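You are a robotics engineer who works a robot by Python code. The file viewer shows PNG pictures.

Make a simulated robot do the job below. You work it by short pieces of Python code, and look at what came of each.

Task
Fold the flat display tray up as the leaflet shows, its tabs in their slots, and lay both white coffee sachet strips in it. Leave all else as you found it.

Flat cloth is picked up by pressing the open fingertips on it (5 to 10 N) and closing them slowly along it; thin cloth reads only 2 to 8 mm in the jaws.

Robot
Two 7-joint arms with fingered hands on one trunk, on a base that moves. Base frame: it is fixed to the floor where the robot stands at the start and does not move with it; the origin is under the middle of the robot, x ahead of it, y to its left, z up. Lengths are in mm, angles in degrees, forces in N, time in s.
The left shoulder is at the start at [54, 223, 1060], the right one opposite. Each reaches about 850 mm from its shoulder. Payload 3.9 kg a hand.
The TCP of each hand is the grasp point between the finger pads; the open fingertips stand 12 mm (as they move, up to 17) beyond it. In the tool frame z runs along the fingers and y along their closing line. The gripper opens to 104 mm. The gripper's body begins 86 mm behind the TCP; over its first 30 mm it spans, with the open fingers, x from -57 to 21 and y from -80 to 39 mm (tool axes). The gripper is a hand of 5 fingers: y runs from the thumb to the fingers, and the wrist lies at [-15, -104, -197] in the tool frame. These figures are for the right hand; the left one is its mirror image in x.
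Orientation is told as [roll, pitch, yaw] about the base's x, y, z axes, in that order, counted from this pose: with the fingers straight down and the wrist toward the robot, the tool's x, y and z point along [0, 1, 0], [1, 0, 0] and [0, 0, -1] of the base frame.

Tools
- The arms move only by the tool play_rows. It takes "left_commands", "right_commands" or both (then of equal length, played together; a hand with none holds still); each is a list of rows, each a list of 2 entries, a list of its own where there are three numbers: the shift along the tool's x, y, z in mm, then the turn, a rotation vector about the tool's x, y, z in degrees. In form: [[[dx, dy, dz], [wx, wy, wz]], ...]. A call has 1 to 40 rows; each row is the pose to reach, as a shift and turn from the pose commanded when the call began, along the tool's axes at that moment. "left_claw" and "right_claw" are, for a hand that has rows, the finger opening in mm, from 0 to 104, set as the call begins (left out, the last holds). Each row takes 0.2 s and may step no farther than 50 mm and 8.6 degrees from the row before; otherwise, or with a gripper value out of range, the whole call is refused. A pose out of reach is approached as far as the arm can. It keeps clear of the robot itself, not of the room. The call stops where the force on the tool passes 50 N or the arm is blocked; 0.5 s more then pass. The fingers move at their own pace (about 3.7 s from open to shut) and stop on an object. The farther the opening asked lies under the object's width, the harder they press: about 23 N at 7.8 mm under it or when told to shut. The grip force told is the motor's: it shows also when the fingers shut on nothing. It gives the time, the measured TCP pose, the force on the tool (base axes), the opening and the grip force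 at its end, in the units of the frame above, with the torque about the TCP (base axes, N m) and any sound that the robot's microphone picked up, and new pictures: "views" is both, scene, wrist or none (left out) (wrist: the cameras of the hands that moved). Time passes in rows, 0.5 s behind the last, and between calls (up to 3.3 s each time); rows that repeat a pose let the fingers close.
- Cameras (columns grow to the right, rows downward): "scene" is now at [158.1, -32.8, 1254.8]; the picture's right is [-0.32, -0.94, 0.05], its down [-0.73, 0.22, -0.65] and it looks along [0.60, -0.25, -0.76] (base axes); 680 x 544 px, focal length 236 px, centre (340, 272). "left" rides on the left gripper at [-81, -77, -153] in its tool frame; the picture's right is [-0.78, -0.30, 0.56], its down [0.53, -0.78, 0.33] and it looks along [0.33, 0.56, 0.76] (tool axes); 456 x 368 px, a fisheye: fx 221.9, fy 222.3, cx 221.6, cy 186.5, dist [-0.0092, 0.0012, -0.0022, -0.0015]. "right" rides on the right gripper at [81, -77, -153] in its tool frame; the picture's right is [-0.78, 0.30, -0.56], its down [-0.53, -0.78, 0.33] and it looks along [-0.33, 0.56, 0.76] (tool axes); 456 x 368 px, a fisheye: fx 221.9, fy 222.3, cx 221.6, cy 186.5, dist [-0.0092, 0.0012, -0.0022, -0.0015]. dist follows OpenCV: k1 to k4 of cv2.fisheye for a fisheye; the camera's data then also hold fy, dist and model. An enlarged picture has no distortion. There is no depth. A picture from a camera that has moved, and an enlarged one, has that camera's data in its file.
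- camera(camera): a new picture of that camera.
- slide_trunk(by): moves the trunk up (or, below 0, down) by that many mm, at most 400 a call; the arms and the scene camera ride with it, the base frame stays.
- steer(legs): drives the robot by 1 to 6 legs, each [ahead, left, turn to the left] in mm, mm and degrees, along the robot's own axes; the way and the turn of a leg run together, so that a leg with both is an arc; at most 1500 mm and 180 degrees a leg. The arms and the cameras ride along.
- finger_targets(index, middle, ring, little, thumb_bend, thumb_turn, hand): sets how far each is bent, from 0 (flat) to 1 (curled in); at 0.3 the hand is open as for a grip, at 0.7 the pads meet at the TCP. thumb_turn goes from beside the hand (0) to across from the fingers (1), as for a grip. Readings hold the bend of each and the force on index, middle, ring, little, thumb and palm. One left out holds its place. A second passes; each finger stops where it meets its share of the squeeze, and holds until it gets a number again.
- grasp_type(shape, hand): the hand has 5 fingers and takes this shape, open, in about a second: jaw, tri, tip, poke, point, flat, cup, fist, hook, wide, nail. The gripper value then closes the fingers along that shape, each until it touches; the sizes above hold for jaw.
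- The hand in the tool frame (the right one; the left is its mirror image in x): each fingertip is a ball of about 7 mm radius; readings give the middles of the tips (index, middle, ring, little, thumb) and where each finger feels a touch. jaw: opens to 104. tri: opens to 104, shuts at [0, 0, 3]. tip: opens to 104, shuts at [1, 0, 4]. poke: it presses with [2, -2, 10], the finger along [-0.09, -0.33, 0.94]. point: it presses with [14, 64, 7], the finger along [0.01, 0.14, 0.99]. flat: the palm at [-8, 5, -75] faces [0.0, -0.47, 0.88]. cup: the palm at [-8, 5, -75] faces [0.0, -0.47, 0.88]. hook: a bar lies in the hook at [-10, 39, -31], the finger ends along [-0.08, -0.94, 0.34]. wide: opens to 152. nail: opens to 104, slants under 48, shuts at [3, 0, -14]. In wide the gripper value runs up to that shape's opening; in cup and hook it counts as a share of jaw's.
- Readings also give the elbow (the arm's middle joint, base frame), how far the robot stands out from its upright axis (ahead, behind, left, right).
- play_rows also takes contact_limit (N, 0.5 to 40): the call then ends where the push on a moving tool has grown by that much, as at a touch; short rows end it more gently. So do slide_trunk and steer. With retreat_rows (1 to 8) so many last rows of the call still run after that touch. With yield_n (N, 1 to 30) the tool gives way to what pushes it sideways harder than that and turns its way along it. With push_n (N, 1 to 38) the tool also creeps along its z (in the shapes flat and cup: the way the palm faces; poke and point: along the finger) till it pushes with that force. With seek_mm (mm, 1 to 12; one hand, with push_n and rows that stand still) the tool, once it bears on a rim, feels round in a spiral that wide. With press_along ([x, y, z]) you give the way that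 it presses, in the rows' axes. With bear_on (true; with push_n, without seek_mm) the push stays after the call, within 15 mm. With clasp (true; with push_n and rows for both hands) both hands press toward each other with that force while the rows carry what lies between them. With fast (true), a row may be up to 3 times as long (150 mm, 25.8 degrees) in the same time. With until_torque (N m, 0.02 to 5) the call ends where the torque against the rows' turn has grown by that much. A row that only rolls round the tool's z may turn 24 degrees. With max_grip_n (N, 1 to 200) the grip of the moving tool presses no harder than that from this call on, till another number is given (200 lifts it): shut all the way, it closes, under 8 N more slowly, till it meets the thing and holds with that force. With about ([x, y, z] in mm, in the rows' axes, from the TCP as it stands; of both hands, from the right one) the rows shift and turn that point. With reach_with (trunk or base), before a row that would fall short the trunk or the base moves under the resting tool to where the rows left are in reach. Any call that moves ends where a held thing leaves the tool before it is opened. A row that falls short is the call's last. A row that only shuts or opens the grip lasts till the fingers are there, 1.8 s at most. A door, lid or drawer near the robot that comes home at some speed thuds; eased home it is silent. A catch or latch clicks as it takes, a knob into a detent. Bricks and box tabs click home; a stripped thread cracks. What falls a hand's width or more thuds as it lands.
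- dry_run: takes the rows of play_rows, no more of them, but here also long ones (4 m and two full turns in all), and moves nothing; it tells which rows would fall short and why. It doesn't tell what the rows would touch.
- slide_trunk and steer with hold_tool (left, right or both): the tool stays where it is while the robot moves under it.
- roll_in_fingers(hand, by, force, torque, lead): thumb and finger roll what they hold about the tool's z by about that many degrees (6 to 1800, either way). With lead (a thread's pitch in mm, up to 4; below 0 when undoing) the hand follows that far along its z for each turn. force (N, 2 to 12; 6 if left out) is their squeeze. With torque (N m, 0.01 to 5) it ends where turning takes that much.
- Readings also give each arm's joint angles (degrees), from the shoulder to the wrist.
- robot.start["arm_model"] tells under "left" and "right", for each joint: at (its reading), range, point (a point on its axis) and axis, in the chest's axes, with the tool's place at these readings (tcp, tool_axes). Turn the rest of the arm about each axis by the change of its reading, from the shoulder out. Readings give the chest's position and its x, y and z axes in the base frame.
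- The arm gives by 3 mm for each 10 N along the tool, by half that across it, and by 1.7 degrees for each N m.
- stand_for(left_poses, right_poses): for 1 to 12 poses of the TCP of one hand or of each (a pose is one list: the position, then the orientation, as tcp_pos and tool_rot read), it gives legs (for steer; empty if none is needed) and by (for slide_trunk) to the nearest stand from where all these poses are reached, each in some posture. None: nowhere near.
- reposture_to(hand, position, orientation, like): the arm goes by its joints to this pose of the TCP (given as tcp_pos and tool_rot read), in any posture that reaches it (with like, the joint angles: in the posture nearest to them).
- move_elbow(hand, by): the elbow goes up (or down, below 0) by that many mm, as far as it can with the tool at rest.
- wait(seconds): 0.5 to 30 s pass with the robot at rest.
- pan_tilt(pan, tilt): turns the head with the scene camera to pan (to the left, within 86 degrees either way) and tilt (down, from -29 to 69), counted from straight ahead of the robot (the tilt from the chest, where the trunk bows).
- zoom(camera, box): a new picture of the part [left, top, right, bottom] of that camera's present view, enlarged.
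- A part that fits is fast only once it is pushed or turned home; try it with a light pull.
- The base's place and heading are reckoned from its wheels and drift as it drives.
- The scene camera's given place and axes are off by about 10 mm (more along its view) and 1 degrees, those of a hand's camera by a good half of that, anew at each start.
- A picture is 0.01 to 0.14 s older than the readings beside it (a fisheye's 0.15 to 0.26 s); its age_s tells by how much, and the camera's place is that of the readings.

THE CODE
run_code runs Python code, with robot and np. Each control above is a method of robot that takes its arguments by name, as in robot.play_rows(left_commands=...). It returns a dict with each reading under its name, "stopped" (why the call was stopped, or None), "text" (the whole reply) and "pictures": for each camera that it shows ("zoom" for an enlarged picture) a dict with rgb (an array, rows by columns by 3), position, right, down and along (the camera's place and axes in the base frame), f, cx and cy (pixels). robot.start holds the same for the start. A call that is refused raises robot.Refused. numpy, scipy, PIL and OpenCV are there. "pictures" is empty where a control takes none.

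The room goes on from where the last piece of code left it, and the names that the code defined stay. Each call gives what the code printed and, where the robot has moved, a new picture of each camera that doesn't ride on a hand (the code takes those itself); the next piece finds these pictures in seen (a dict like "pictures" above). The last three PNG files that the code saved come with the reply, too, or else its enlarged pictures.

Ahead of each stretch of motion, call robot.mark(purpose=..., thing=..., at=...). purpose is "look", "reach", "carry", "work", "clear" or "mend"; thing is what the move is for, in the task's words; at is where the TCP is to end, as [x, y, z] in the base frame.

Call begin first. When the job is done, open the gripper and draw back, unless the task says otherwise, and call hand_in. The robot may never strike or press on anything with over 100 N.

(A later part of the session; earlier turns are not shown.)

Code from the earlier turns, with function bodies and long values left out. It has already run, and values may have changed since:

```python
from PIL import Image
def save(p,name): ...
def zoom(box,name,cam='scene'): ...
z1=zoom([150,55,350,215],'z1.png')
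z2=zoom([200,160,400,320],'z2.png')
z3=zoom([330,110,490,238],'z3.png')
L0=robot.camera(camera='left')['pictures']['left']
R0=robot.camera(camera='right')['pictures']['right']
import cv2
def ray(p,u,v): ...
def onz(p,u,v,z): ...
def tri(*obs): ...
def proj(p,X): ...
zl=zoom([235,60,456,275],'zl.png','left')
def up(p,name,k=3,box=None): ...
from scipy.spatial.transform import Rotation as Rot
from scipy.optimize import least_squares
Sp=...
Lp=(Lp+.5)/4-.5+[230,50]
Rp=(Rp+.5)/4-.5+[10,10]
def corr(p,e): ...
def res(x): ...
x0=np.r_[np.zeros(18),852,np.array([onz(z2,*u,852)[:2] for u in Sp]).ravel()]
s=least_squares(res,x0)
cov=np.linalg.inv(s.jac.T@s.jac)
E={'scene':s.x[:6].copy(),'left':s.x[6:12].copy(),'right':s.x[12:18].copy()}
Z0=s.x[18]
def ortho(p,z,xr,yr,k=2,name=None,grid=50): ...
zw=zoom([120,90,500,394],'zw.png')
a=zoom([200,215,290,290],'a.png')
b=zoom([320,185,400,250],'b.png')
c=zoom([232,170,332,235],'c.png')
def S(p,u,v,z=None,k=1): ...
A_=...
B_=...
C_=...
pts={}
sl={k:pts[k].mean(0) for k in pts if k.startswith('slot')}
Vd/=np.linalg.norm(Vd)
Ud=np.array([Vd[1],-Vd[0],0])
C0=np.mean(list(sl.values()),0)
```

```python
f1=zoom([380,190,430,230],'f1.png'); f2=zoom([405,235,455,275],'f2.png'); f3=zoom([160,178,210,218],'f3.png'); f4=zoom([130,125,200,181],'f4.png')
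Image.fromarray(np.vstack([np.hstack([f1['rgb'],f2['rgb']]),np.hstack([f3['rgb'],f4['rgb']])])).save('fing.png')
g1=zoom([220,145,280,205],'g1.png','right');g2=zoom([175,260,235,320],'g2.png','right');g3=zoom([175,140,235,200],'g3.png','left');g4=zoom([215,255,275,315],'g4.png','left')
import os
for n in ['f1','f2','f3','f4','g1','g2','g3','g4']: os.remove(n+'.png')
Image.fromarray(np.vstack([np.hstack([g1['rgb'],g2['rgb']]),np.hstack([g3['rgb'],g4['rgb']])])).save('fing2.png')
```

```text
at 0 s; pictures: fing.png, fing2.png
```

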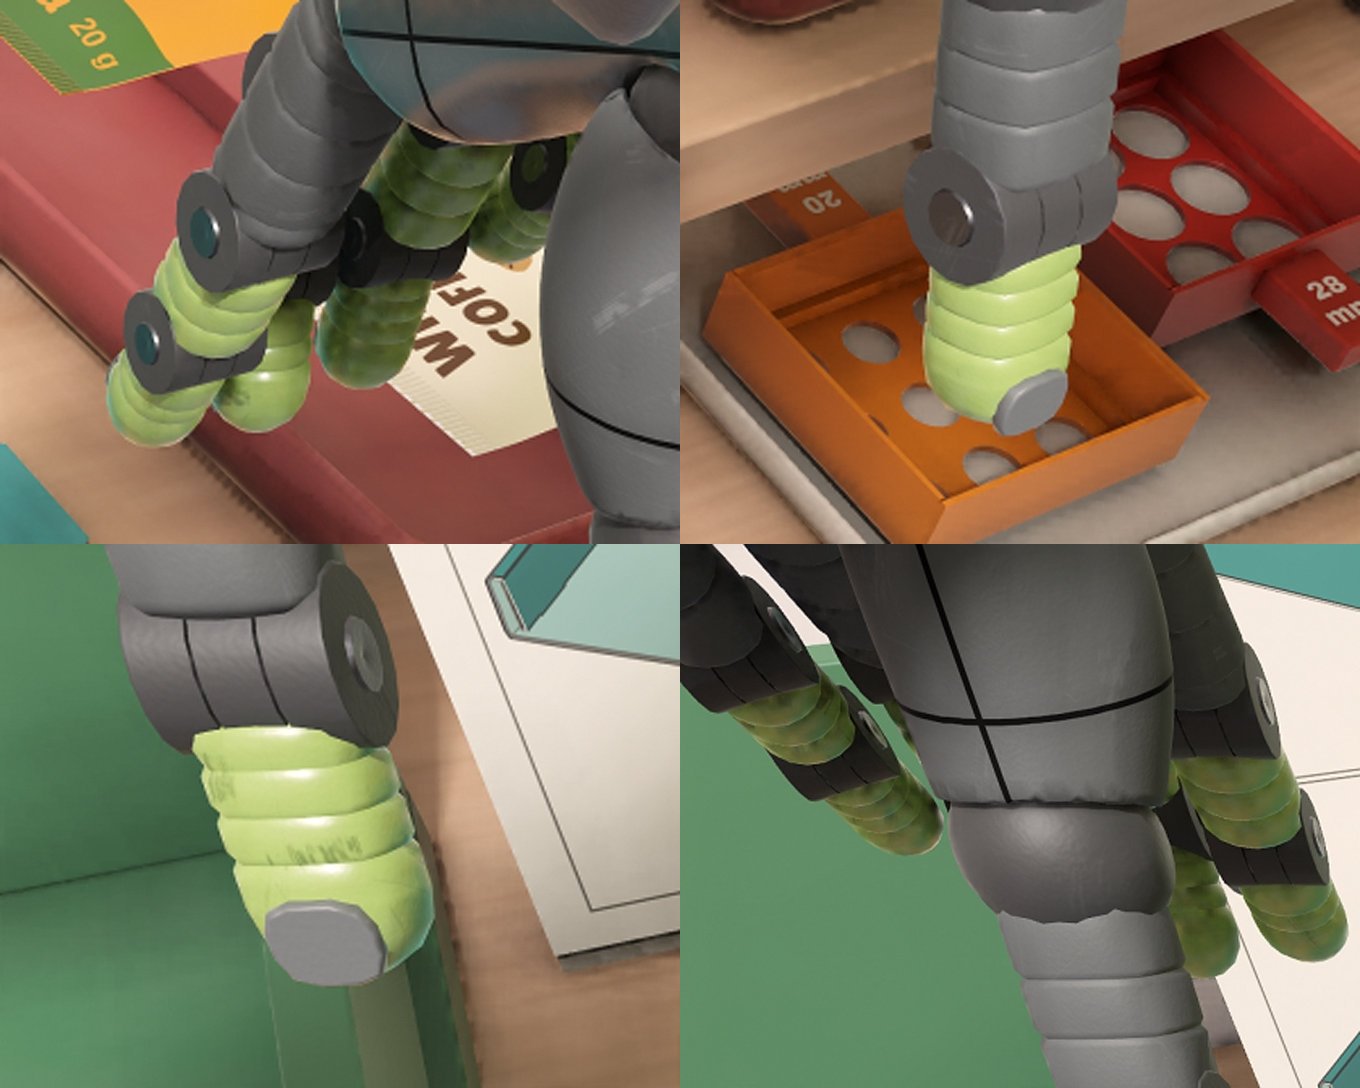

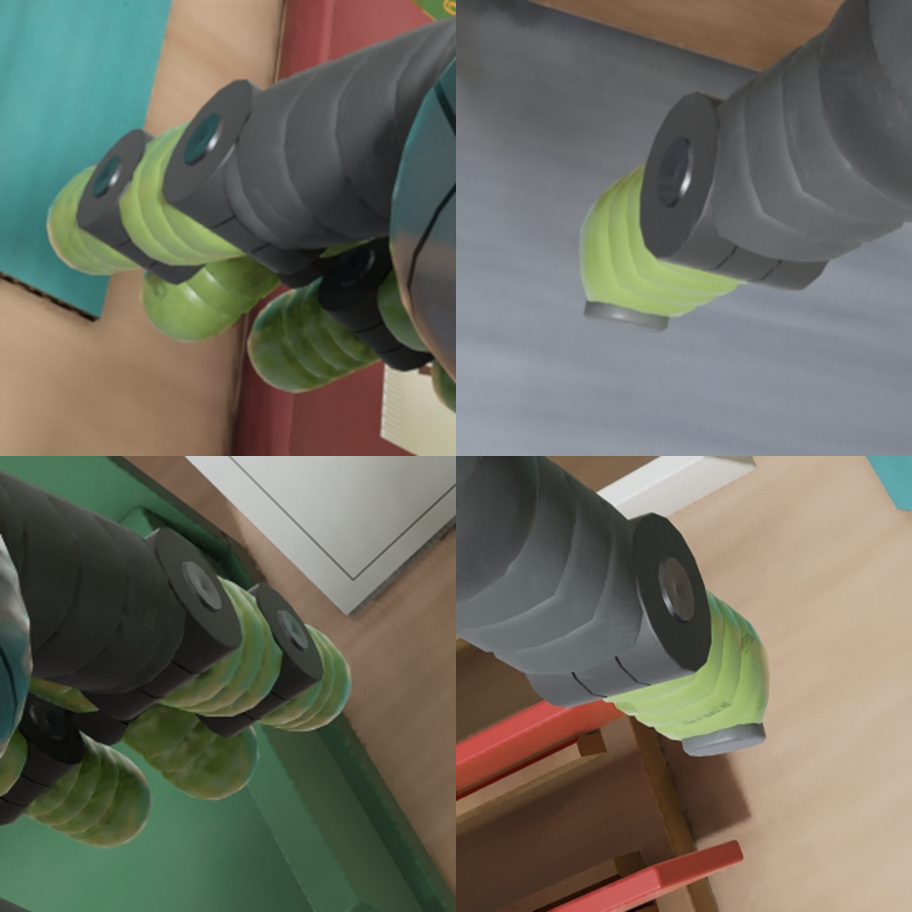

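```python
R00=np.array([[0,1,0],[1,0,0],[0,0,-1.]]).T
def Rm(rpy): return Rot.from_euler('xyz',rpy,degrees=True).as_matrix()@R00
def rpy(R): return Rot.from_matrix(R@R00.T).as_euler('xyz',degrees=True)
AM=robot.start['arm_model'];last=robot.start
def fk(h,q,chest=None):
    m=AM[h];R=np.eye(3);t=np.zeros(3);pp=[]
    for i in range(7):
        p=np.array(m['point'][i]);ax=np.array(m['axis'][i]);pp.append(R@p+t)
        Ri=Rot.from_rotvec(ax/np.linalg.norm(ax)*np.radians(q[i]-m['at'][i])).as_matrix()
        t=R@(p-Ri@p)+t;R=R@Ri
    cp,cA=chest if chest else (np.array(last['chest position']),np.array(last['chest axes']).T)
    return cp+cA@(R@np.array(m['tcp'])+t),cA@R@np.array(m['tool_axes']).T,np.array([cp+cA@p for p in pp])
def ik(h,P,R,q0,chest=None):
    rg=np.array(AM[h]['range']);q0=np.clip(q0,rg[:,0]+.5,rg[:,1]-.5);mid=rg.mean(1);hw=(rg[:,1]-rg[:,0])/2
    def f(q):
        p,r,_=fk(h,q,chest)
        return np.r_[p-P,3*np.degrees(Rot.from_matrix(r@R.T).as_rotvec()),.004*(q-q0),.5*((q-mid)/hw)**4]
    s=least_squares(f,q0,bounds=(rg[:,0],rg[:,1]),max_nfev=60)
    return s.x,np.linalg.norm(s.fun[:6])
for h in('left','right'):
    p,r,pp=fk(h,last[h+'_joint angles']);print(p,rpy(r),pp[[1,3,5]])
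sc0=robot.start['pictures']['scene']
print('base front',S(sc0,325,433,z=250),S(sc0,325,433,z=150),'shelf foot',S(sc0,345,366,z=0),S(sc0,470,302,z=0))
n1=zoom([20,190,220,350],'n1.png')
n2=zoom([150,230,290,360],'n2.png','left')
n3=zoom([335,0,456,110],'n3.png','left')
print(robot.dry_run(right_commands=[[[-30,160,80],[0,0,-90]]])['text'])
```

```text
[ 528.7   58.3 1059.6] [-0. -0.  0.] [[  54.5  222.6 1060.7]
 [ 371.9  305.5 1069.2]
 [ 424.2   73.3 1256.8]]
[ 403.2 -274.4  976.8] [-0.  -0.1 -0. ] [[  54.4 -223.5 1060.7]
 [  83.3 -486.9 1254.4]
 [ 298.6 -289.4 1174. ]]
base front [245.  -74.3 250. ] [254.  -78.1 150. ] shelf foot [ 509.9 -265.4    0. ] [  638.2 -1177.8     0. ]
every row is in reach
right fingertips at the last pose, as now bent (base frame): [[558.0, -246.0, 892.0], [575.0, -245.0, 891.0], [592.0, -245.0, 895.0], [607.0, -247.0, 914.0], [564.0, -363.0, 893.0]]
at 0 s; pictures: scene, n1.png, n2.png, n3.png
```

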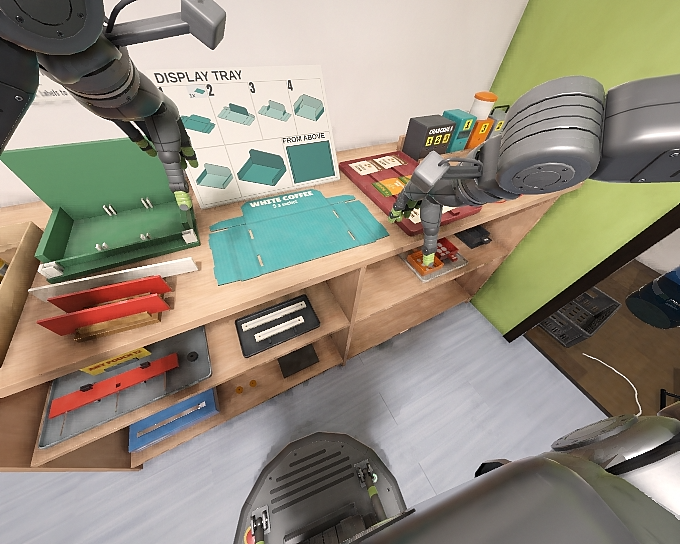

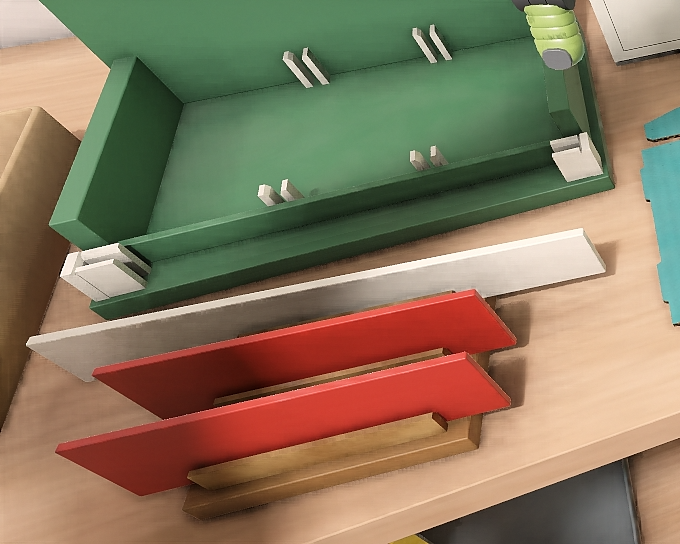

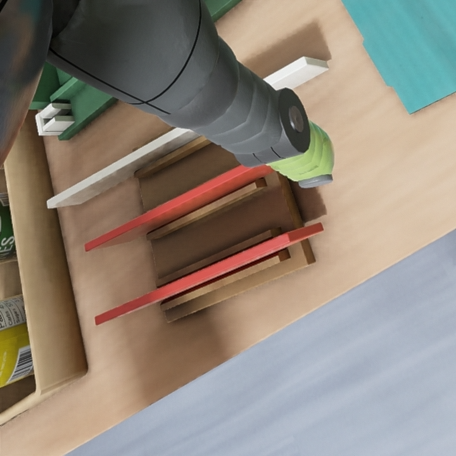

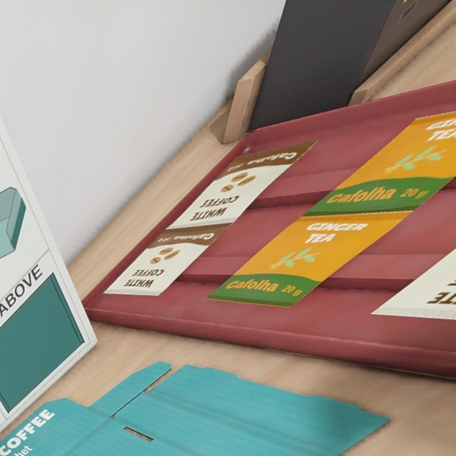

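```python
def uv(P): P=np.asarray(P);return np.array([(P-C0)@Ud,(P-C0)@Vd,P[2]-Z0])
def T(u,v,h=0): return C0+u*Ud+v*Vd+np.array([0,0,Z0-C0[2]+h])
cs=lambda p:corr(p,E['scene']);cl=lambda p:corr(p,E['left']);cr=lambda p:corr(p,E['right'])
for nm,o in {'white top':((cs(n1),583,231),(cl(n2),327,64)),'white bot':((cs(n1),605,272),(cl(n2),304,60)),'red top':((cs(n1),466,355),(cl(n2),321,227)),
 'far sachet LF':((cs(z3),133,279),(cl(n3),159,295)),'far sachet LB':((cs(z3),79,232),(cl(n3),103,293)),'far RB':((cs(z3),275,189),(cl(n3),237,158)),'far RF':((cs(z3),333,228),(cl(n3),318,139)),'ginger LF':((cs(z3),231,368),(cl(n3),293,308))}.items():
    X,e=tri(*o);print(nm,X,uv(X),e)
print('rack corner',uv(S(n1,613,188,z=Z0-3)))
def chest_at(x,y,hd,dz=0,bow=9):
    Rz=Rot.from_euler('z',hd,degrees=True).as_matrix()
    return np.array([x,y,0])+Rz@np.array([18,-6,1066+dz]),Rz@Rot.from_euler('y',bow,degrees=True).as_matrix()
qR=np.array(last['right_joint angles']);qL=np.array(last['left_joint angles'])
for st in [(0,0,0,0),(20,-180,6,0),(40,-180,6,100)]:
    ch=chest_at(*st);print(st)
    for h,q,P,o in [('right',qR,T(150,-60,5),[0,0,6]),('right',qR,T(150,-60,5),[0,15,6]),('right',qR,T(-80,-190,5),[0,0,96]),('right',qR,T(-80,-120,45),[0,0,96]),('right',qR,T(-60,-20,10),[0,0,50]),('right',qR,T(220,-400,20),[0,0,6]),
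        ('left',qL,T(-20,40,10),[0,0,-40]),('left',qL,T(-20,40,10),[0,0,-84]),('left',qL,T(-80,190,5),[0,0,-84]),('left',qL,T(-80,-190,5),[0,0,-84])]:
        s,e=ik(h,P,Rm(o),q,ch);print(' ',h,uv(P),o,s,round(e,1),fk(h,s,ch)[2][3])
```

```text
white top [534.  105.1 901. ] [-45.5 229.   51.2] [5.1, 5.1]
white bot [556.1 127.1 848.8] [-21.1 248.4  -1. ] [7.5, 7.5]
red top [457.  148.4 903.8] [-117.4  280.2   54.1] [8.9, 8.9]
far sachet LF [ 815.8 -364.8  864.7] [ 184.5 -268.5   14.9] [0.2, 0.2]
far sachet LB [ 897.  -350.7  863.5] [ 266.8 -263.1   13.8] [0.4, 0.4]
far RB [ 929.3 -546.5  865.8] [ 277.9 -461.2   16. ] [0.9, 0.9]
far RF [ 857.4 -564.7  863.7] [ 204.5 -471.6   13.9] [0.3, 0.3]
ginger LF [ 675.1 -377.   872.1] [  43.3 -265.5   22.3] [0.6, 0.6]
rack corner [ 53.9 230.1  -3. ]
(0, 0, 0, 0)
  right [150. -60.   5.] [0, 0, 6] [-66.  147.   59.2  74.4  76.5 -29.9  50.8] 65.1 [ 333.  -391.8 1124.9]
  right [150. -60.   5.] [0, 15, 6] [-66.  147.   61.5  71.2  91.5 -36.7  38. ] 90.6 [ 333.  -391.5 1125.6]
  right [ -80. -190.    5.] [0, 0, 96] [-62.6 131.9  53.8  66.9 149.1 -74.5 -94.3] 0.0 [ 278.7 -460.7 1123. ]
  right [ -80. -120.   45.] [0, 0, 96] [-58.9 134.1  58.2  75.9 146.2 -70.7 -82.1] 0.0 [ 282.2 -451.3 1141.9]
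  right [-60. -20.  10.] [0, 0, 50] [-52.7 139.4  49.2 100.4 110.9 -29.4  -3.4] 0.0 [ 289.8 -429.3 1172.3]
  right [ 220. -400.   20.] [0, 0, 6] [-66.  147.   30.1  37.  -24.2  18.2 154.3] 109.7 [ 331.1 -397.8 1117.1]
  left [-20.  40.  10.] [0, 0, -40] [ 83.5  10.2 -68.2  81.5  55.5 -72.3  26.1] 0.0 [372.  257.8 980.7]
  left [-20.  40.  10.] [0, 0, -84] [ 82.    4.6 -57.2  61.7  80.6 -77.4 -35.8] 0.0 [373.  227.4 975.3]
  left [-80. 190.   5.] [0, 0, -84] [ 72.1  31.7 -52.6  95.2  86.8 -81.  -30.1] 0.0 [317.8 376.8 941.6]
  left [ -80. -190.    5.] [0, 0, -84] [ 96.6 -23.  -90.   36.1 105.2 -49.1 -30.4] 27.1 [ 349.5   71.8 1048.3]
(20, -180, 6, 0)
  right [150. -60.   5.] [0, 0, 6] [-66.  147.   62.8  86.2  60.9 -32.8  74.9] 103.5 [ 392.1 -534.3 1126. ]
  right [150. -60.   5.] [0, 15, 6] [-66.  147.   64.5  82.7  79.1 -35.8  61.5] 121.8 [ 392.1 -534.1 1126.6]
  right [ -80. -190.    5.] [0, 0, 96] [-59.1 133.5  55.5  90.9 141.9 -53.7 -69.8] 0.0 [ 346.4 -602.1 1139.4]
  right [ -80. -120.   45.] [0, 0, 96] [-58.9 140.1  63.   91.9 138.1 -53.4 -57.4] 0.0 [ 365.5 -570.1 1151.5]
  right [-60. -20.  10.] [0, 0, 50] [-66.  147.   69.6 105.9  75.7 -39.8  38.8] 14.9 [ 391.9 -533.6 1128.2]
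  right [ 220. -400.   20.] [0, 0, 6] [-66.  147.   43.7  44.2 123.  -26.9   4.7] 52.9 [ 391.7 -537.7 1120.3]
  left [-20.  40.  10.] [0, 0, -40] [ 77.5  28.4 -60.   94.2  64.2 -73.5  11.4] 0.0 [316.3 211.6 960.8]
  left [-20.  40.  10.] [0, 0, -84] [ 78.3  20.7 -53.1  72.9  88.6 -84.8 -45.7] 0.0 [337.2 173.9 961.5]
  left [-80. 190.   5.] [0, 0, -84] [ 70.   45.3 -47.6  90.6  98.9 -87.5 -51.1] 0.0 [246.2 286.6 955.4]
  left [ -80. -190.    5.] [0, 0, -84] [ 83.6  -5.5 -66.   63.8  81.2 -71.9 -27.9] 0.0 [371.4  26.2 982.7]
(40, -180, 6, 100)
  right [150. -60.   5.] [0, 0, 6] [-66.  147.   51.2  90.7  48.4 -25.6  91.5] 126.9 [ 412.  -536.2 1222.5]
  right [150. -60.   5.] [0, 15, 6] [-66.  147.   52.9  87.7  70.7 -26.7  73.7] 139.9 [ 412.1 -535.9 1222.9]
  right [ -80. -190.    5.] [0, 0, 96] [-66.  135.8  46.8  92.8 145.5 -40.2 -79.3] 0.0 [ 381.  -592.5 1211.4]
  right [ -80. -120.   45.] [0, 0, 96] [-65.8 140.9  55.3  96.  136.5 -39.9 -62.3] 0.0 [ 396.5 -566.7 1219.7]
  right [-60. -20.  10.] [0, 0, 50] [-66.  147.   52.1 110.8  49.6 -23.6  63. ] 42.4 [ 412.  -536.  1222.7]
  right [ 220. -400.   20.] [0, 0, 6] [-66.  147.   28.9  55.4 123.4 -12.1  14.2] 66.8 [ 410.7 -541.3 1216.8]
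  left [-20.  40.  10.] [0, 0, -40] [ 62.3  28.5 -57.5  96.3  53.3 -67.8   9. ] 0.0 [300.8 208.7 991.9]
  left [-20.  40.  10.] [0, 0, -84] [ 66.3  22.  -53.   76.1  82.5 -78.2 -49.9] 0.0 [ 327.4  178.2 1003.2]
  left [-80. 190.   5.] [0, 0, -84] [ 57.2  46.8 -48.1  92.4  93.8 -78.5 -57.5] 0.0 [ 232.7  289.2 1013.4]
  left [ -80. -190.    5.] [0, 0, -84] [ 72.5  -3.8 -69.5  66.4  74.3 -65.  -29.8] 0.0 [ 370.3   33.6 1021.7]
at 0 s; pictures: none, as the robot has not moved
```

```python
qN=np.array([70,30,-55,95,60,-70,10.])
poses=[('right',T(130,-70,0),[0,0,6]),('right',T(130,-70,0),[0,12,6]),('right',T(0,-70,70),[0,0,6]),('right',T(-90,-190,0),[0,0,96]),('right',T(-60,-100,70),[0,0,96]),('right',T(-70,-45,10),[0,0,80]),('right',T(235,-370,20),[0,0,6]),('right',T(-50,-370,20),[0,0,6]),('right',T(-70,0,20),[0,0,6]),
        ('left',T(-40,45,10),[0,0,-70]),('left',T(-90,190,0),[0,0,-84]),('left',T(70,180,20),[0,0,-20])]
for st in [(50,-190,6,0),(90,-190,6,0),(90,-190,6,80),(120,-190,6,80)]:
    ch=chest_at(*st);print(st)
    for h,P,o in poses:
        s,e=ik(h,P,Rm(o),qN,ch);print(' ',h,uv(P),o,s,round(e,1),fk(h,s,ch)[2][3])
print(robot.stand_for(right_poses=[list(P)+o for h,P,o in poses if h=='right'],left_poses=[list(P)+o for h,P,o in poses if h=='left'])['text'])
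```

```text
(50, -190, 6, 0)
  right [130. -70.   0.] [0, 0, 6] [ 84.8  12.3 -66.2  65.8  41.1 -77.3  48.3] 0.0 [ 449.4 -429.2  989.5]
  right [130. -70.   0.] [0, 12, 6] [ 91.1   6.  -69.1  47.7  55.  -79.6  38.9] 0.0 [ 455.  -392.1 1022.9]
  right [  0. -70.  70.] [0, 0, 6] [ 95.4  25.3 -75.4 101.2  53.8 -92.1  70.4] 0.0 [ 444.8 -501.  1047.3]
  right [ -90. -190.    0.] [0, 0, 96] [ 69.8  49.2 -52.3 101.3 100.3 -81.1 -44.6] 0.0 [ 356.6 -626.1  961.8]
  right [ -60. -100.   70.] [0, 0, 96] [ 83.5  34.3 -57.   93.2  99.2 -83.8 -33.9] 0.0 [ 418.7 -552.1  996.9]
  right [-70. -45.  10.] [0, 0, 80] [ 76.2  31.  -60.4 102.   80.5 -73.8 -10.7] 0.0 [ 415.3 -535.4  958.2]
  right [ 235. -370.   20.] [0, 0, 6] [ 97.2  15.6 -60.4   7.3  67.4 -52.5 -11. ] 11.9 [ 455.5 -448.4 1061.2]
  right [ -50. -370.   20.] [0, 0, 6] [ 52.3  67.4 -32.2 114.1  58.7 -78.2  35.2] 0.0 [ 265.6 -696.5  974.1]
  right [-70.  -0.  20.] [0, 0, 6] [ 97.7  16.9 -87.5 109.1  52.5 -93.2  90.3] 0.0 [ 454.9 -452.9 1054.7]
  left [-40.  45.  10.] [0, 0, -70] [ 76.2  33.1 -57.9  95.2  85.5 -75.4 -21.8] 0.0 [329.9 224.5 960.1]
  left [-90. 190.   0.] [0, 0, -84] [ 68.6  53.6 -50.6 100.  103.1 -82.6 -49.6] 0.0 [240.5 305.2 966.4]
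  left [ 70. 180.  20.] [0, 0, -20] [ 77.4  40.3 -55.   86.7  63.8 -72.7  12.2] 0.0 [307.4 256.8 975.2]
(90, -190, 6, 0)
  right [130. -70.   0.] [0, 0, 6] [ 83.2  16.4 -67.5  78.2  40.6 -82.4  54.9] 0.0 [ 485.3 -452.6  981.5]
  right [130. -70.   0.] [0, 12, 6] [ 88.4  11.8 -69.2  64.1  53.8 -84.9  47.4] 0.0 [ 493.2 -425.7 1008.6]
  right [  0. -70.  70.] [0, 0, 6] [ 96.3  26.6 -76.5 109.5  55.1 -95.6  76.9] 0.0 [ 482.9 -507.9 1051.7]
  right [ -90. -190.    0.] [0, 0, 96] [ 66.8  53.5 -51.1 110.9 100.2 -78.8 -39.8] 0.0 [ 377.4 -644.4  961.3]
  right [ -60. -100.   70.] [0, 0, 96] [ 80.4  36.7 -54.4 103.2  97.9 -83.8 -27.3] 0.0 [ 449.2 -565.2  985.6]
  right [-70. -45.  10.] [0, 0, 80] [ 75.5  33.4 -61.7 111.   78.6 -73.3  -3.6] 0.0 [ 449.  -548.   957.1]
  right [ 235. -370.   20.] [0, 0, 6] [ 88.9  28.  -54.1  37.3  57.1 -63.8   3.9] 0.0 [ 476.8 -518.6 1020.6]
  right [ -50. -370.   20.] [0, 0, 6] [ 44.1  73.7 -26.4 122.5  60.4 -76.5  39.7] 0.0 [ 274.2 -713.5  989.4]
  right [-70.  -0.  20.] [0, 0, 6] [101.8  15.9 -91.5 115.8  55.7 -94.4  99.1] 0.0 [ 495.3 -447.2 1076.5]
  left [-40.  45.  10.] [0, 0, -70] [ 74.5  37.6 -58.2 105.3  85.  -74.5 -16. ] 0.0 [352.2 244.5 958.1]
  left [-90. 190.   0.] [0, 0, -84] [ 64.4  59.3 -48.1 109.1 104.3 -80.4 -46.7] 0.0 [249.3 321.7 968.8]
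  left [ 70. 180.  20.] [0, 0, -20] [ 75.1  46.  -54.8  97.4  64.2 -73.5  17.5] 0.0 [321.7 279.4 973.9]
(90, -190, 6, 80)
  right [130. -70.   0.] [0, 0, 6] [ 73.1  14.9 -65.4  75.6  31.7 -76.6  54. ] 0.0 [ 467.7 -446.8 1008.5]
  right [130. -70.   0.] [0, 12, 6] [ 80.2  11.1 -69.2  62.1  47.6 -78.4  47.4] 0.0 [ 482.7 -422.7 1043.2]
  right [  0. -70.  70.] [0, 0, 6] [ 84.5  26.9 -77.6 110.3  43.3 -92.4  77.1] 0.0 [ 474.1 -510.4 1069.9]
  right [ -90. -190.    0.] [0, 0, 96] [ 56.7  52.5 -52.4 108.3  93.6 -72.5 -46.3] 0.0 [ 360.  -642.4 1007.5]
  right [ -60. -100.   70.] [0, 0, 96] [ 71.7  38.2 -57.7 103.9  91.9 -76.9 -32.3] 0.0 [ 431.  -573.8 1027.8]
  right [-70. -45.  10.] [0, 0, 80] [ 65.6  33.5 -63.8 109.   70.8 -67.2  -8.4] 0.0 [ 426.8 -550.8  992.8]
  right [ 235. -370.   20.] [0, 0, 6] [ 82.   26.5 -53.8  34.   56.7 -55.5   2.4] 0.0 [ 472.6 -511.3 1064.8]
  right [ -50. -370.   20.] [0, 0, 6] [ 44.6  76.9 -44.2 120.8  51.1 -61.2  46.4] 0.0 [ 265.2 -718.3 1077.9]
  right [-70.  -0.  20.] [0, 0, 6] [ 84.3  16.  -89.7 114.2  38.8 -96.5  94.9] 0.0 [ 485.4 -449.2 1060.2]
  left [-40.  45.  10.] [0, 0, -70] [ 64.9  37.4 -59.6 103.3  78.4 -68.3 -21.2] 0.0 [332.5 240.9 996.8]
  left [-90. 190.   0.] [0, 0, -84] [ 53.9  57.9 -48.7 106.6  98.  -73.9 -53.3] 0.0 [ 235.4  315.5 1016.9]
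  left [ 70. 180.  20.] [0, 0, -20] [ 64.2  44.8 -53.3  95.8  57.2 -66.4  15.7] 0.0 [ 306.2  272.6 1010.9]
(120, -190, 6, 80)
  right [130. -70.   0.] [0, 0, 6] [ 71.6  17.5 -66.5  83.8  30.9 -80.4  58.2] 0.0 [ 492.7 -461.3 1002.1]
  right [130. -70.   0.] [0, 12, 6] [ 78.9  14.5 -70.6  72.   47.2 -81.5  53.1] 0.0 [ 509.2 -442.7 1036.8]
  right [  0. -70.  70.] [0, 0, 6] [ 88.   27.8 -82.5 116.1  45.3 -93.3  84.1] 0.0 [ 506.1 -514.7 1086.8]
  right [ -90. -190.    0.] [0, 0, 96] [ 54.6  55.9 -52.8 115.   92.8 -69.9 -43. ] 0.0 [ 375.5 -656.1 1012.1]
  right [ -60. -100.   70.] [0, 0, 96] [ 70.5  40.5 -58.1 110.9  90.9 -75.6 -27.7] 0.0 [ 452.9 -585.3 1026.5]
  right [-70. -45.  10.] [0, 0, 80] [ 64.7  35.1 -65.1 115.3  68.  -67.2  -3.1] 0.0 [ 451.3 -558.8  991. ]
  right [ 235. -370.   20.] [0, 0, 6] [ 73.7  32.  -44.9  51.6  48.4 -62.2   9.1] 0.0 [ 479.1 -544.1 1032.3]
  right [ -50. -370.   20.] [0, 0, 6] [ 55.3  83.7 -59.6 126.7  49.6 -56.8  53.2] 0.0 [ 278.5 -727.9 1111.8]
  right [-70.  -0.  20.] [0, 0, 6] [ 87.6  14.6 -94.1 118.7  41.  -98.  102.2] 0.0 [ 519.9 -440.8 1076. ]
  left [-40.  45.  10.] [0, 0, -70] [ 63.4  40.7 -60.3 110.3  77.  -67.3 -17. ] 0.0 [348.  254.8 997.2]
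  left [-90. 190.   0.] [0, 0, -84] [ 50.7  62.6 -48.2 113.   98.7 -70.9 -51.9] 0.0 [ 241.8  327.8 1026.6]
  left [ 70. 180.  20.] [0, 0, -20] [ 60.6  48.3 -51.2 103.2  56.1 -67.6  18.7] 0.0 [ 315.2  285.4 1007.4]
legs: [[150.0, -150.0, 0.0], [0.0, 0.0, 15.0]]
by: -100.0
at 0 s; pictures: scene
```

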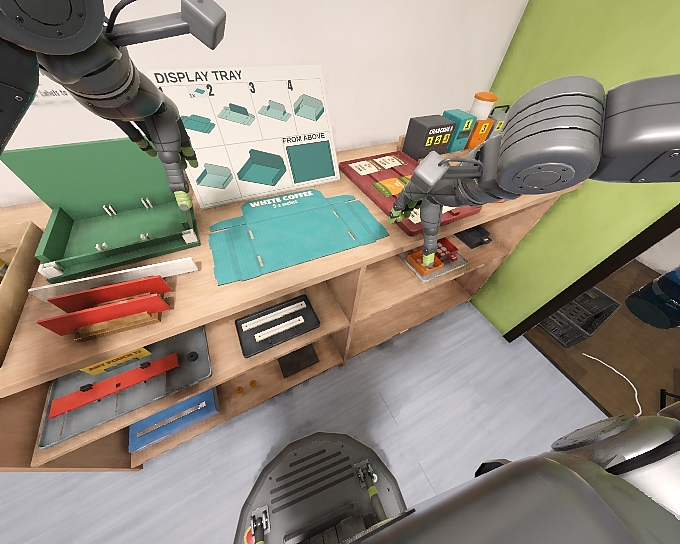

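```python
def show(r,hands=('left','right')):
    global last;last=r
    print('t',r['t'],'stopped',r['stopped'])
    known=set(robot.start.keys())
    for h in hands:
        print(h,'uvh',uv(r[h+'_tcp_pos']),'rot',r[h+'_tool_rot'],'F',r[h+'_wrist_force'],'gap',r[h+'_finger_gap'],'ff',r[h+'_finger forces'])
    for l in r['text'].splitlines():
        if l.split(':')[0] not in known: print('  >',l)
robot.mark(purpose='reach',thing='flat display tray',at=[625,-63,1127])
show(robot.slide_trunk(by=70))
show(robot.steer(legs=[[93,-184,6.4]]))
show(robot.pan_tilt(pan=-5,tilt=44))
print(last['robot x, y, heading'],last['chest position'],last['chest axes'])
```

```text
t 1.5 stopped None
left uvh [-53.6 182.3 274.3] rot [0.1, -0.1, 0.0] F [-0.4, 0.6, 0.2] gap 103.6 ff [0.0, 0.0, 0.1, 0.1, 0.0, 0.1]
right uvh [-214.9 -135.5  193. ] rot [0.1, 0.4, -0.1] F [-0.7, 0.3, -0.5] gap 104.1 ff [0.1, 0.0, 0.0, 0.0, 0.0, 0.0]
t 3.8 stopped None
left uvh [ 27.2  56.6 276.8] rot [0.0, -0.2, 6.8] F [0.1, 0.2, -0.3] gap 103.6 ff [0.0, 0.0, 0.0, 0.1, 0.0, 0.1]
right uvh [ -95.3 -276.4  195.7] rot [0.1, 0.1, 6.8] F [-0.4, -0.2, 0.0] gap 104.1 ff [0.1, 0.0, 0.1, 0.0, 0.1, 0.0]
t 5.0 stopped None
left uvh [ 26.7  55.4 278.4] rot [0.1, -0.2, 6.8] F [-0.8, -0.1, 0.4] gap 103.6 ff [0.0, 0.0, 0.0, 0.0, 0.1, 0.0]
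right uvh [ -94.2 -277.9  193.6] rot [0.1, 0.1, 6.8] F [0.0, 0.0, 0.2] gap 104.1 ff [0.0, 0.0, 0.0, 0.1, 0.1, 0.0]
[105.1, -178.3, 6.8] [96.8, -180.7, 1138.2] [[0.9906, 0.1175, -0.0707], [-0.1177, 0.993, 0.0012], [0.0703, 0.0071, 0.9975]]
at 5 s; pictures: scene
```

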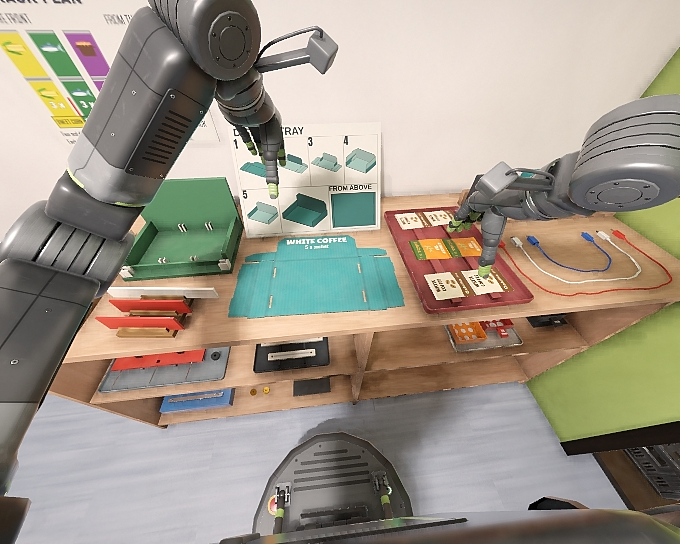

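```python
def orthoT(p,h,ur,vr,k=2,name=None,grid=50):
    us=np.arange(ur[1],ur[0],-1/k);vs=np.arange(vr[1],vr[0],-1/k)
    U,V=np.meshgrid(us,vs,indexing='ij');P=T(0,0,h)+U[...,None]*Ud+V[...,None]*Vd
    q=proj(p,P).astype('float32')
    im=cv2.remap(np.asarray(p['rgb']).astype('uint8'),q[...,0],q[...,1],cv2.INTER_CUBIC)
    if grid:
        ov=im.copy()
        for x in range(int(np.ceil(ur[0]/grid))*grid,int(ur[1]),grid):
            r=int((ur[1]-x)*k);cv2.line(ov,(0,r),(im.shape[1],r),(0,0,255),1)
        for y in range(int(np.ceil(vr[0]/grid))*grid,int(vr[1]),grid):
            c=int((vr[1]-y)*k);cv2.line(ov,(c,0),(c,im.shape[0]),(0,0,255),1)
        im=cv2.addWeighted(im,.75,ov,.25,0)
        for x in range(int(np.ceil(ur[0]/grid))*grid,int(ur[1]),grid): cv2.putText(im,str(x),(2,int((ur[1]-x)*k)-2),0,.4,(0,0,255),1)
        for y in range(int(np.ceil(vr[0]/grid))*grid,int(vr[1]),grid): cv2.putText(im,str(y),(int((vr[1]-y)*k)+2,12),0,.4,(0,0,255),1)
    if name: Image.fromarray(im).save(name)
    return im
def Z(box,cam='scene'): return robot.zoom(camera=cam,box=[int(x) for x in box])['pictures']['zoom']
def cam(c): return robot.camera(camera=c)['pictures'][c]
s1=Z([222,205,412,357]);up(s1,'s1.png',2)
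L1=cam('left');R1=cam('right');up(L1,'L.png',3);up(R1,'R.png',3)
s2=Z([385,195,540,319])
print(s1['position'],s1['along'])
```

```text
[ 223.6 -174.3 1334.9] [ 0.7  0.  -0.7]
at 5 s; pictures: s1.png, L.png, R.png
```

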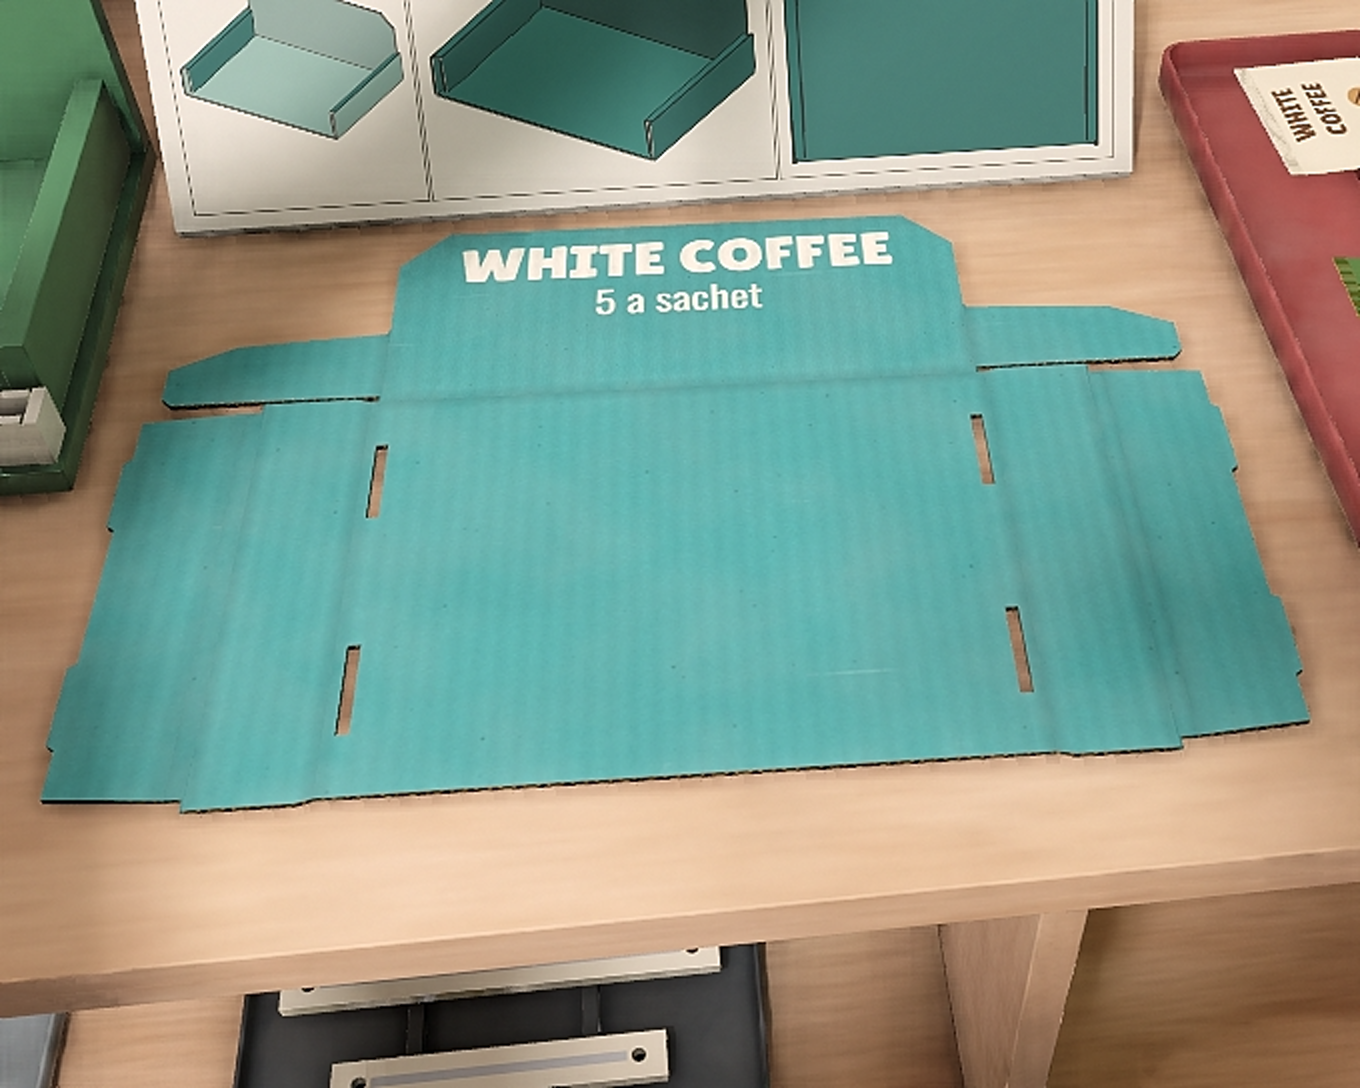

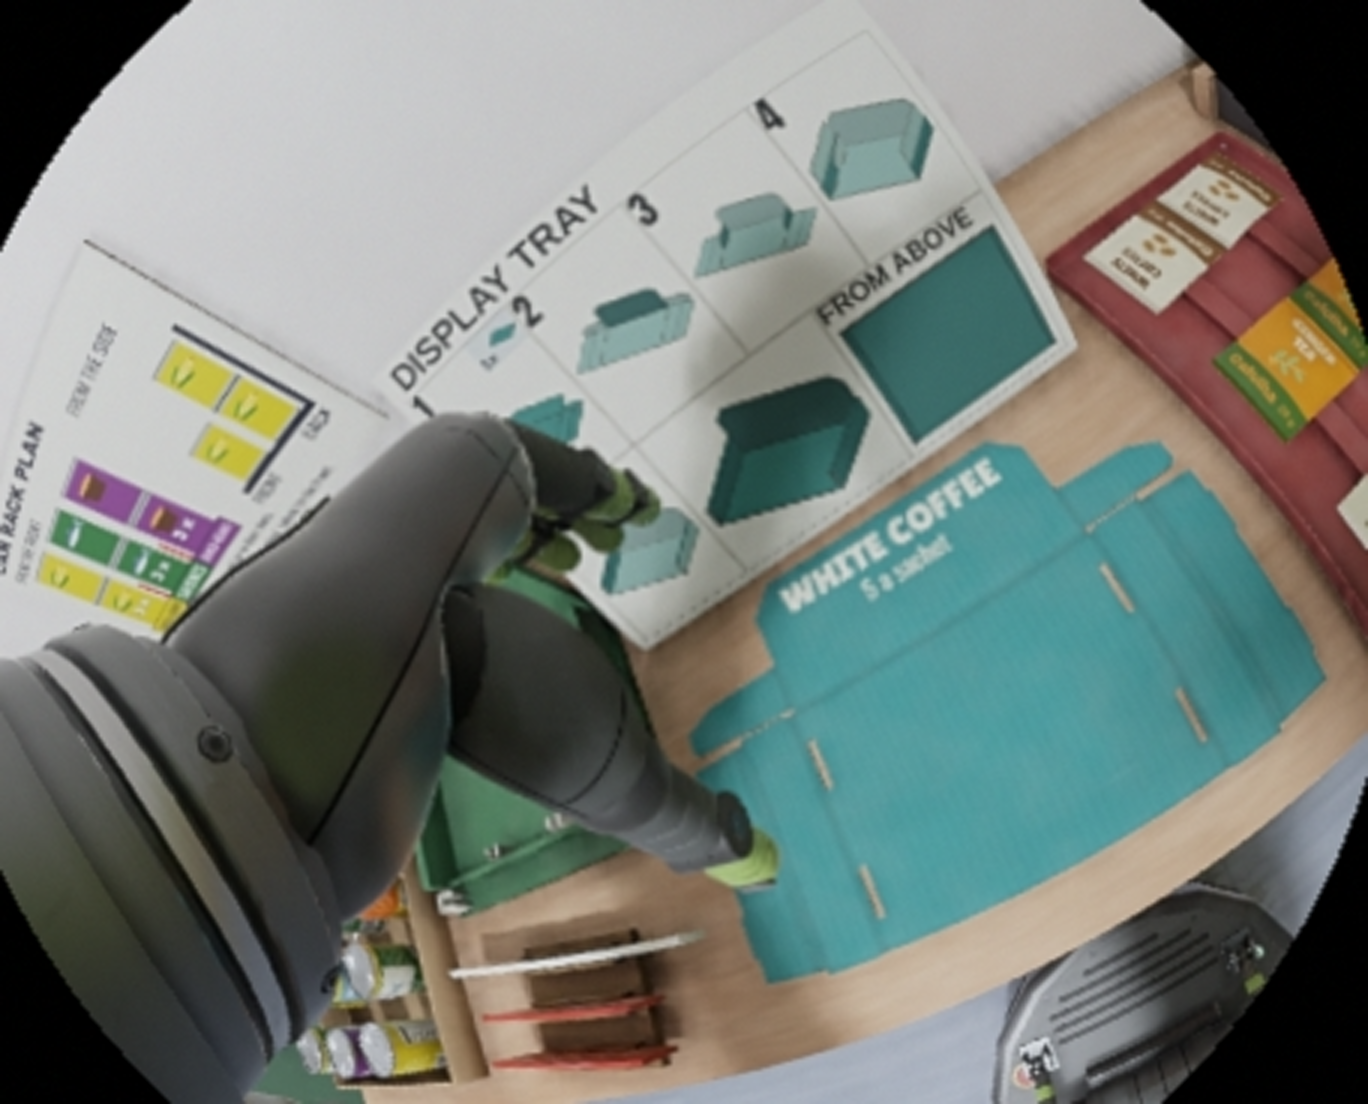

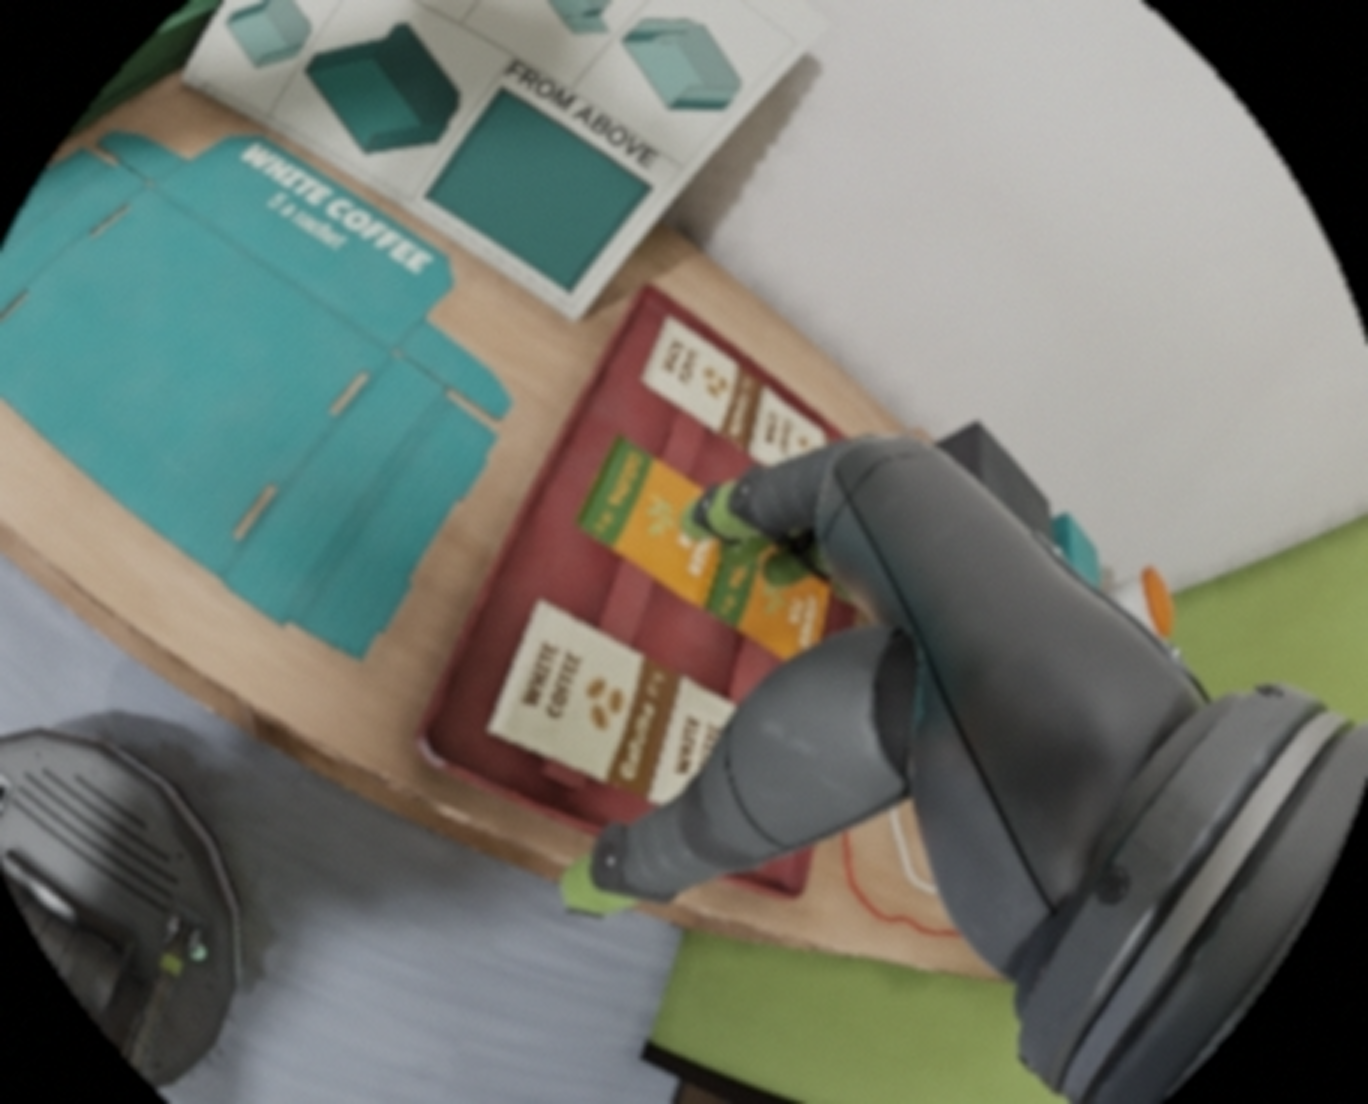

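```python
MP={'FLc':(-83.5,208.2),'FLb':(-29,114.8),'FLf':(-65.7,114.8),'BLb':(65.6,114.8),'BLf':(29,114.8),'BRb':(65.6,-114.8),'BRf':(29,-114.8),'FRb':(-29,-114.8),'FRf':(-65.7,-114.8),'FRc':(-83.5,-208.2),'BRc':(83.3,-208),'BLc':(83.3,208),'TL':(188.3,98),'TR':(188.3,-98),'eR':(128,-118.3),'eL':(128,118.3)}
k0=list(MP)[:12]
def un(d,k): return {n:(np.array(v,float)+.5)/k-.5 for n,v in d.items()}
OBS=[('scene',0,z2,dict(zip(k0,Sp)),1.3),('left',0,L0,dict(zip(k0,Lp)),.5),('right',0,R0,dict(zip(k0,Rp)),.5),
('scene',1,s1,un({'FLc':(41,800),'FLb':(354,646),'FLf':(342,736),'BLb':(381,446),'BLf':(372,518),'BRb':(976,414),'BRf':(989,484),'FRb':(1012,607),'FRf':(1027,692),'FRc':(1310,719),'BRc':(1199,371),'BLc':(142,424),'TL':(449,235),'TR':(901,215),'eR':(964,306),'eL':(389,333)},2),1.),
('left',1,L1,un({'FLc':(769,983),'FLb':(864,867),'FLf':(882,918),'BLb':(812,741),'BLf':(830,788),'BRb':(1105,565),'BRf':(1131,611),'FRb':(1179,690),'FRf':(1204,741),'FRc':(1327,680),'BRc':(1191,470),'BLc':(696,773),'TR':(987,441),'eR':(1056,488),'eL':(772,670)},3),.5),
('right',1,R1,un({'BLb':(128,206),'BLf':(95,234),'BRb':(364,374),'BRf':(335,414),'FRb':(273,487),'FRf':(238,538),'FRc':(361,660),'BRc':(499,435),'eR':(427,317)},3),.5)]
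def res(x):
    out=[];z,sc=x[18:20]
    for c,si,p,d,sg in OBS:
        i=['scene','left','right'].index(c);cx,cy,a=x[20+3*si:23+3*si];a=np.radians(a)
        m=np.array([MP[n] for n in d])*sc
        P=np.c_[cx+m[:,0]*np.cos(a)-m[:,1]*np.sin(a),cy+m[:,0]*np.sin(a)+m[:,1]*np.cos(a),np.full(len(m),z)]
        out+=list(((proj(corr(p,x[6*i:6*i+6]),P)-np.array(list(d.values())))/sg).ravel())
    for i,(sp,sr) in enumerate([(7,.8),(3.5,.5),(3.5,.5)]): out+=list(x[6*i:6*i+3]/sp)+list(x[6*i+3:6*i+6]/sr)
    if ZK: out.append((z-ZK)/.5)
    return np.array(out)
ZK=None
s=least_squares(res,np.r_[np.zeros(18),850,1,603,-117,6,603,-117,6]);print(s.cost,s.x[:18].reshape(3,6),s.x[18:].round(3).tolist())
print(np.sqrt(np.diag(np.linalg.inv(s.jac.T@s.jac))))
XB=s.x.copy()
def setframe(x):
    global E,Z0,C0,Ud,Vd,YAW
    E={'scene':x[:6].copy(),'left':x[6:12].copy(),'right':x[12:18].copy()};Z0=x[18];C0=np.array([x[23],x[24],Z0]);YAW=x[25];a=np.radians(YAW)
    Ud=np.array([np.cos(a),np.sin(a),0]);Vd=np.array([-np.sin(a),np.cos(a),0])
setframe(XB)
from scipy.spatial.transform import Slerp
def RT(yaw=0,pitch=0,roll=0): return Rm([roll,pitch,yaw+YAW])
def cur(h): return np.array(last[h+'_tcp_pos'],float),Rm(last[h+'_tool_rot'])
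def path(h,wps,step=35,ang=7,n=None):
    P0,R0_=cur(h);Ps=[P0]+[np.array(w[0],float) for w in wps];Rs=[R0_]
    for w in wps: Rs.append(Rs[-1] if w[1] is None else w[1])
    rr=Rot.from_matrix(np.array(Rs))
    d=[max(np.linalg.norm(Ps[i+1]-Ps[i])/step,np.degrees((rr[i].inv()*rr[i+1]).magnitude())/ang,1e-4) for i in range(len(wps))]
    c=np.r_[0,np.cumsum(d)];N=n or int(np.ceil(c[-1]));ts=np.minimum(np.linspace(0,c[-1],N+1)[1:],c[-1]);sl=Slerp(c,rr)
    return [(np.array([np.interp(t,c,np.array(Ps)[:,k]) for k in range(3)]),sl(t).as_matrix()) for t in ts]
def rows(h,ps):
    P0,R0_=cur(h)
    return [[(R0_.T@(P-P0)).round(2).tolist(),[0,0,0] if R is None else np.degrees(Rot.from_matrix(R0_.T@R).as_rotvec()).round(2).tolist()] for P,R in ps]
def play(h,ps,claw=None,dry=False,**kw):
    a={h+'_commands':rows(h,ps)}
    if dry: print(robot.dry_run(**a)['text']);return
    if claw is not None:a[h+'_claw']=claw
    r=robot.play_rows(**a,**kw);show(r);return r
def tips(h):
    P,R=cur(h);return np.array([uv(P+R@np.array(t)) for t in last[h+'_fingertips']])
play('left',path('left',[(T(-35,42,30),RT(-75))]),dry=True)
orthoT(cs(s1),0,(-160,240),(-290,290),2.3,'o1.png');orthoT(cl(L1),0,(-160,320),(-350,350),1.9,'o2.png');up(s2,'s2.png',2)
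```

```text
69.52802919923957 [[ 0.2  8.7  1.3 -0.5  0.9  0.3]
 [-5.7  3.1  0.3 -0.2  0.3  0.6]
 [ 1.6 -1.5  0.8 -1.  -0.5  0.2]] [846.562, 1.009, 603.812, -116.408, 5.663, 602.743, -115.908, 5.69]
[2.6 2.6 2.  0.1 0.2 0.2 2.5 2.5 2.3 0.2 0.2 0.2 2.3 2.2 2.4 0.3 0.2 0.2 3.3 0.  3.1 2.7 0.3 2.5 2.5 0.3]
every row is in reach
left fingertips at the last pose, as now bent (base frame): [[579.0, -133.0, 874.0], [595.0, -127.0, 873.0], [611.0, -122.0, 877.0], [624.0, -114.0, 896.0], [543.0, -21.0, 874.0]]
at 5 s; pictures: scene, o1.png, o2.png, s2.png
```

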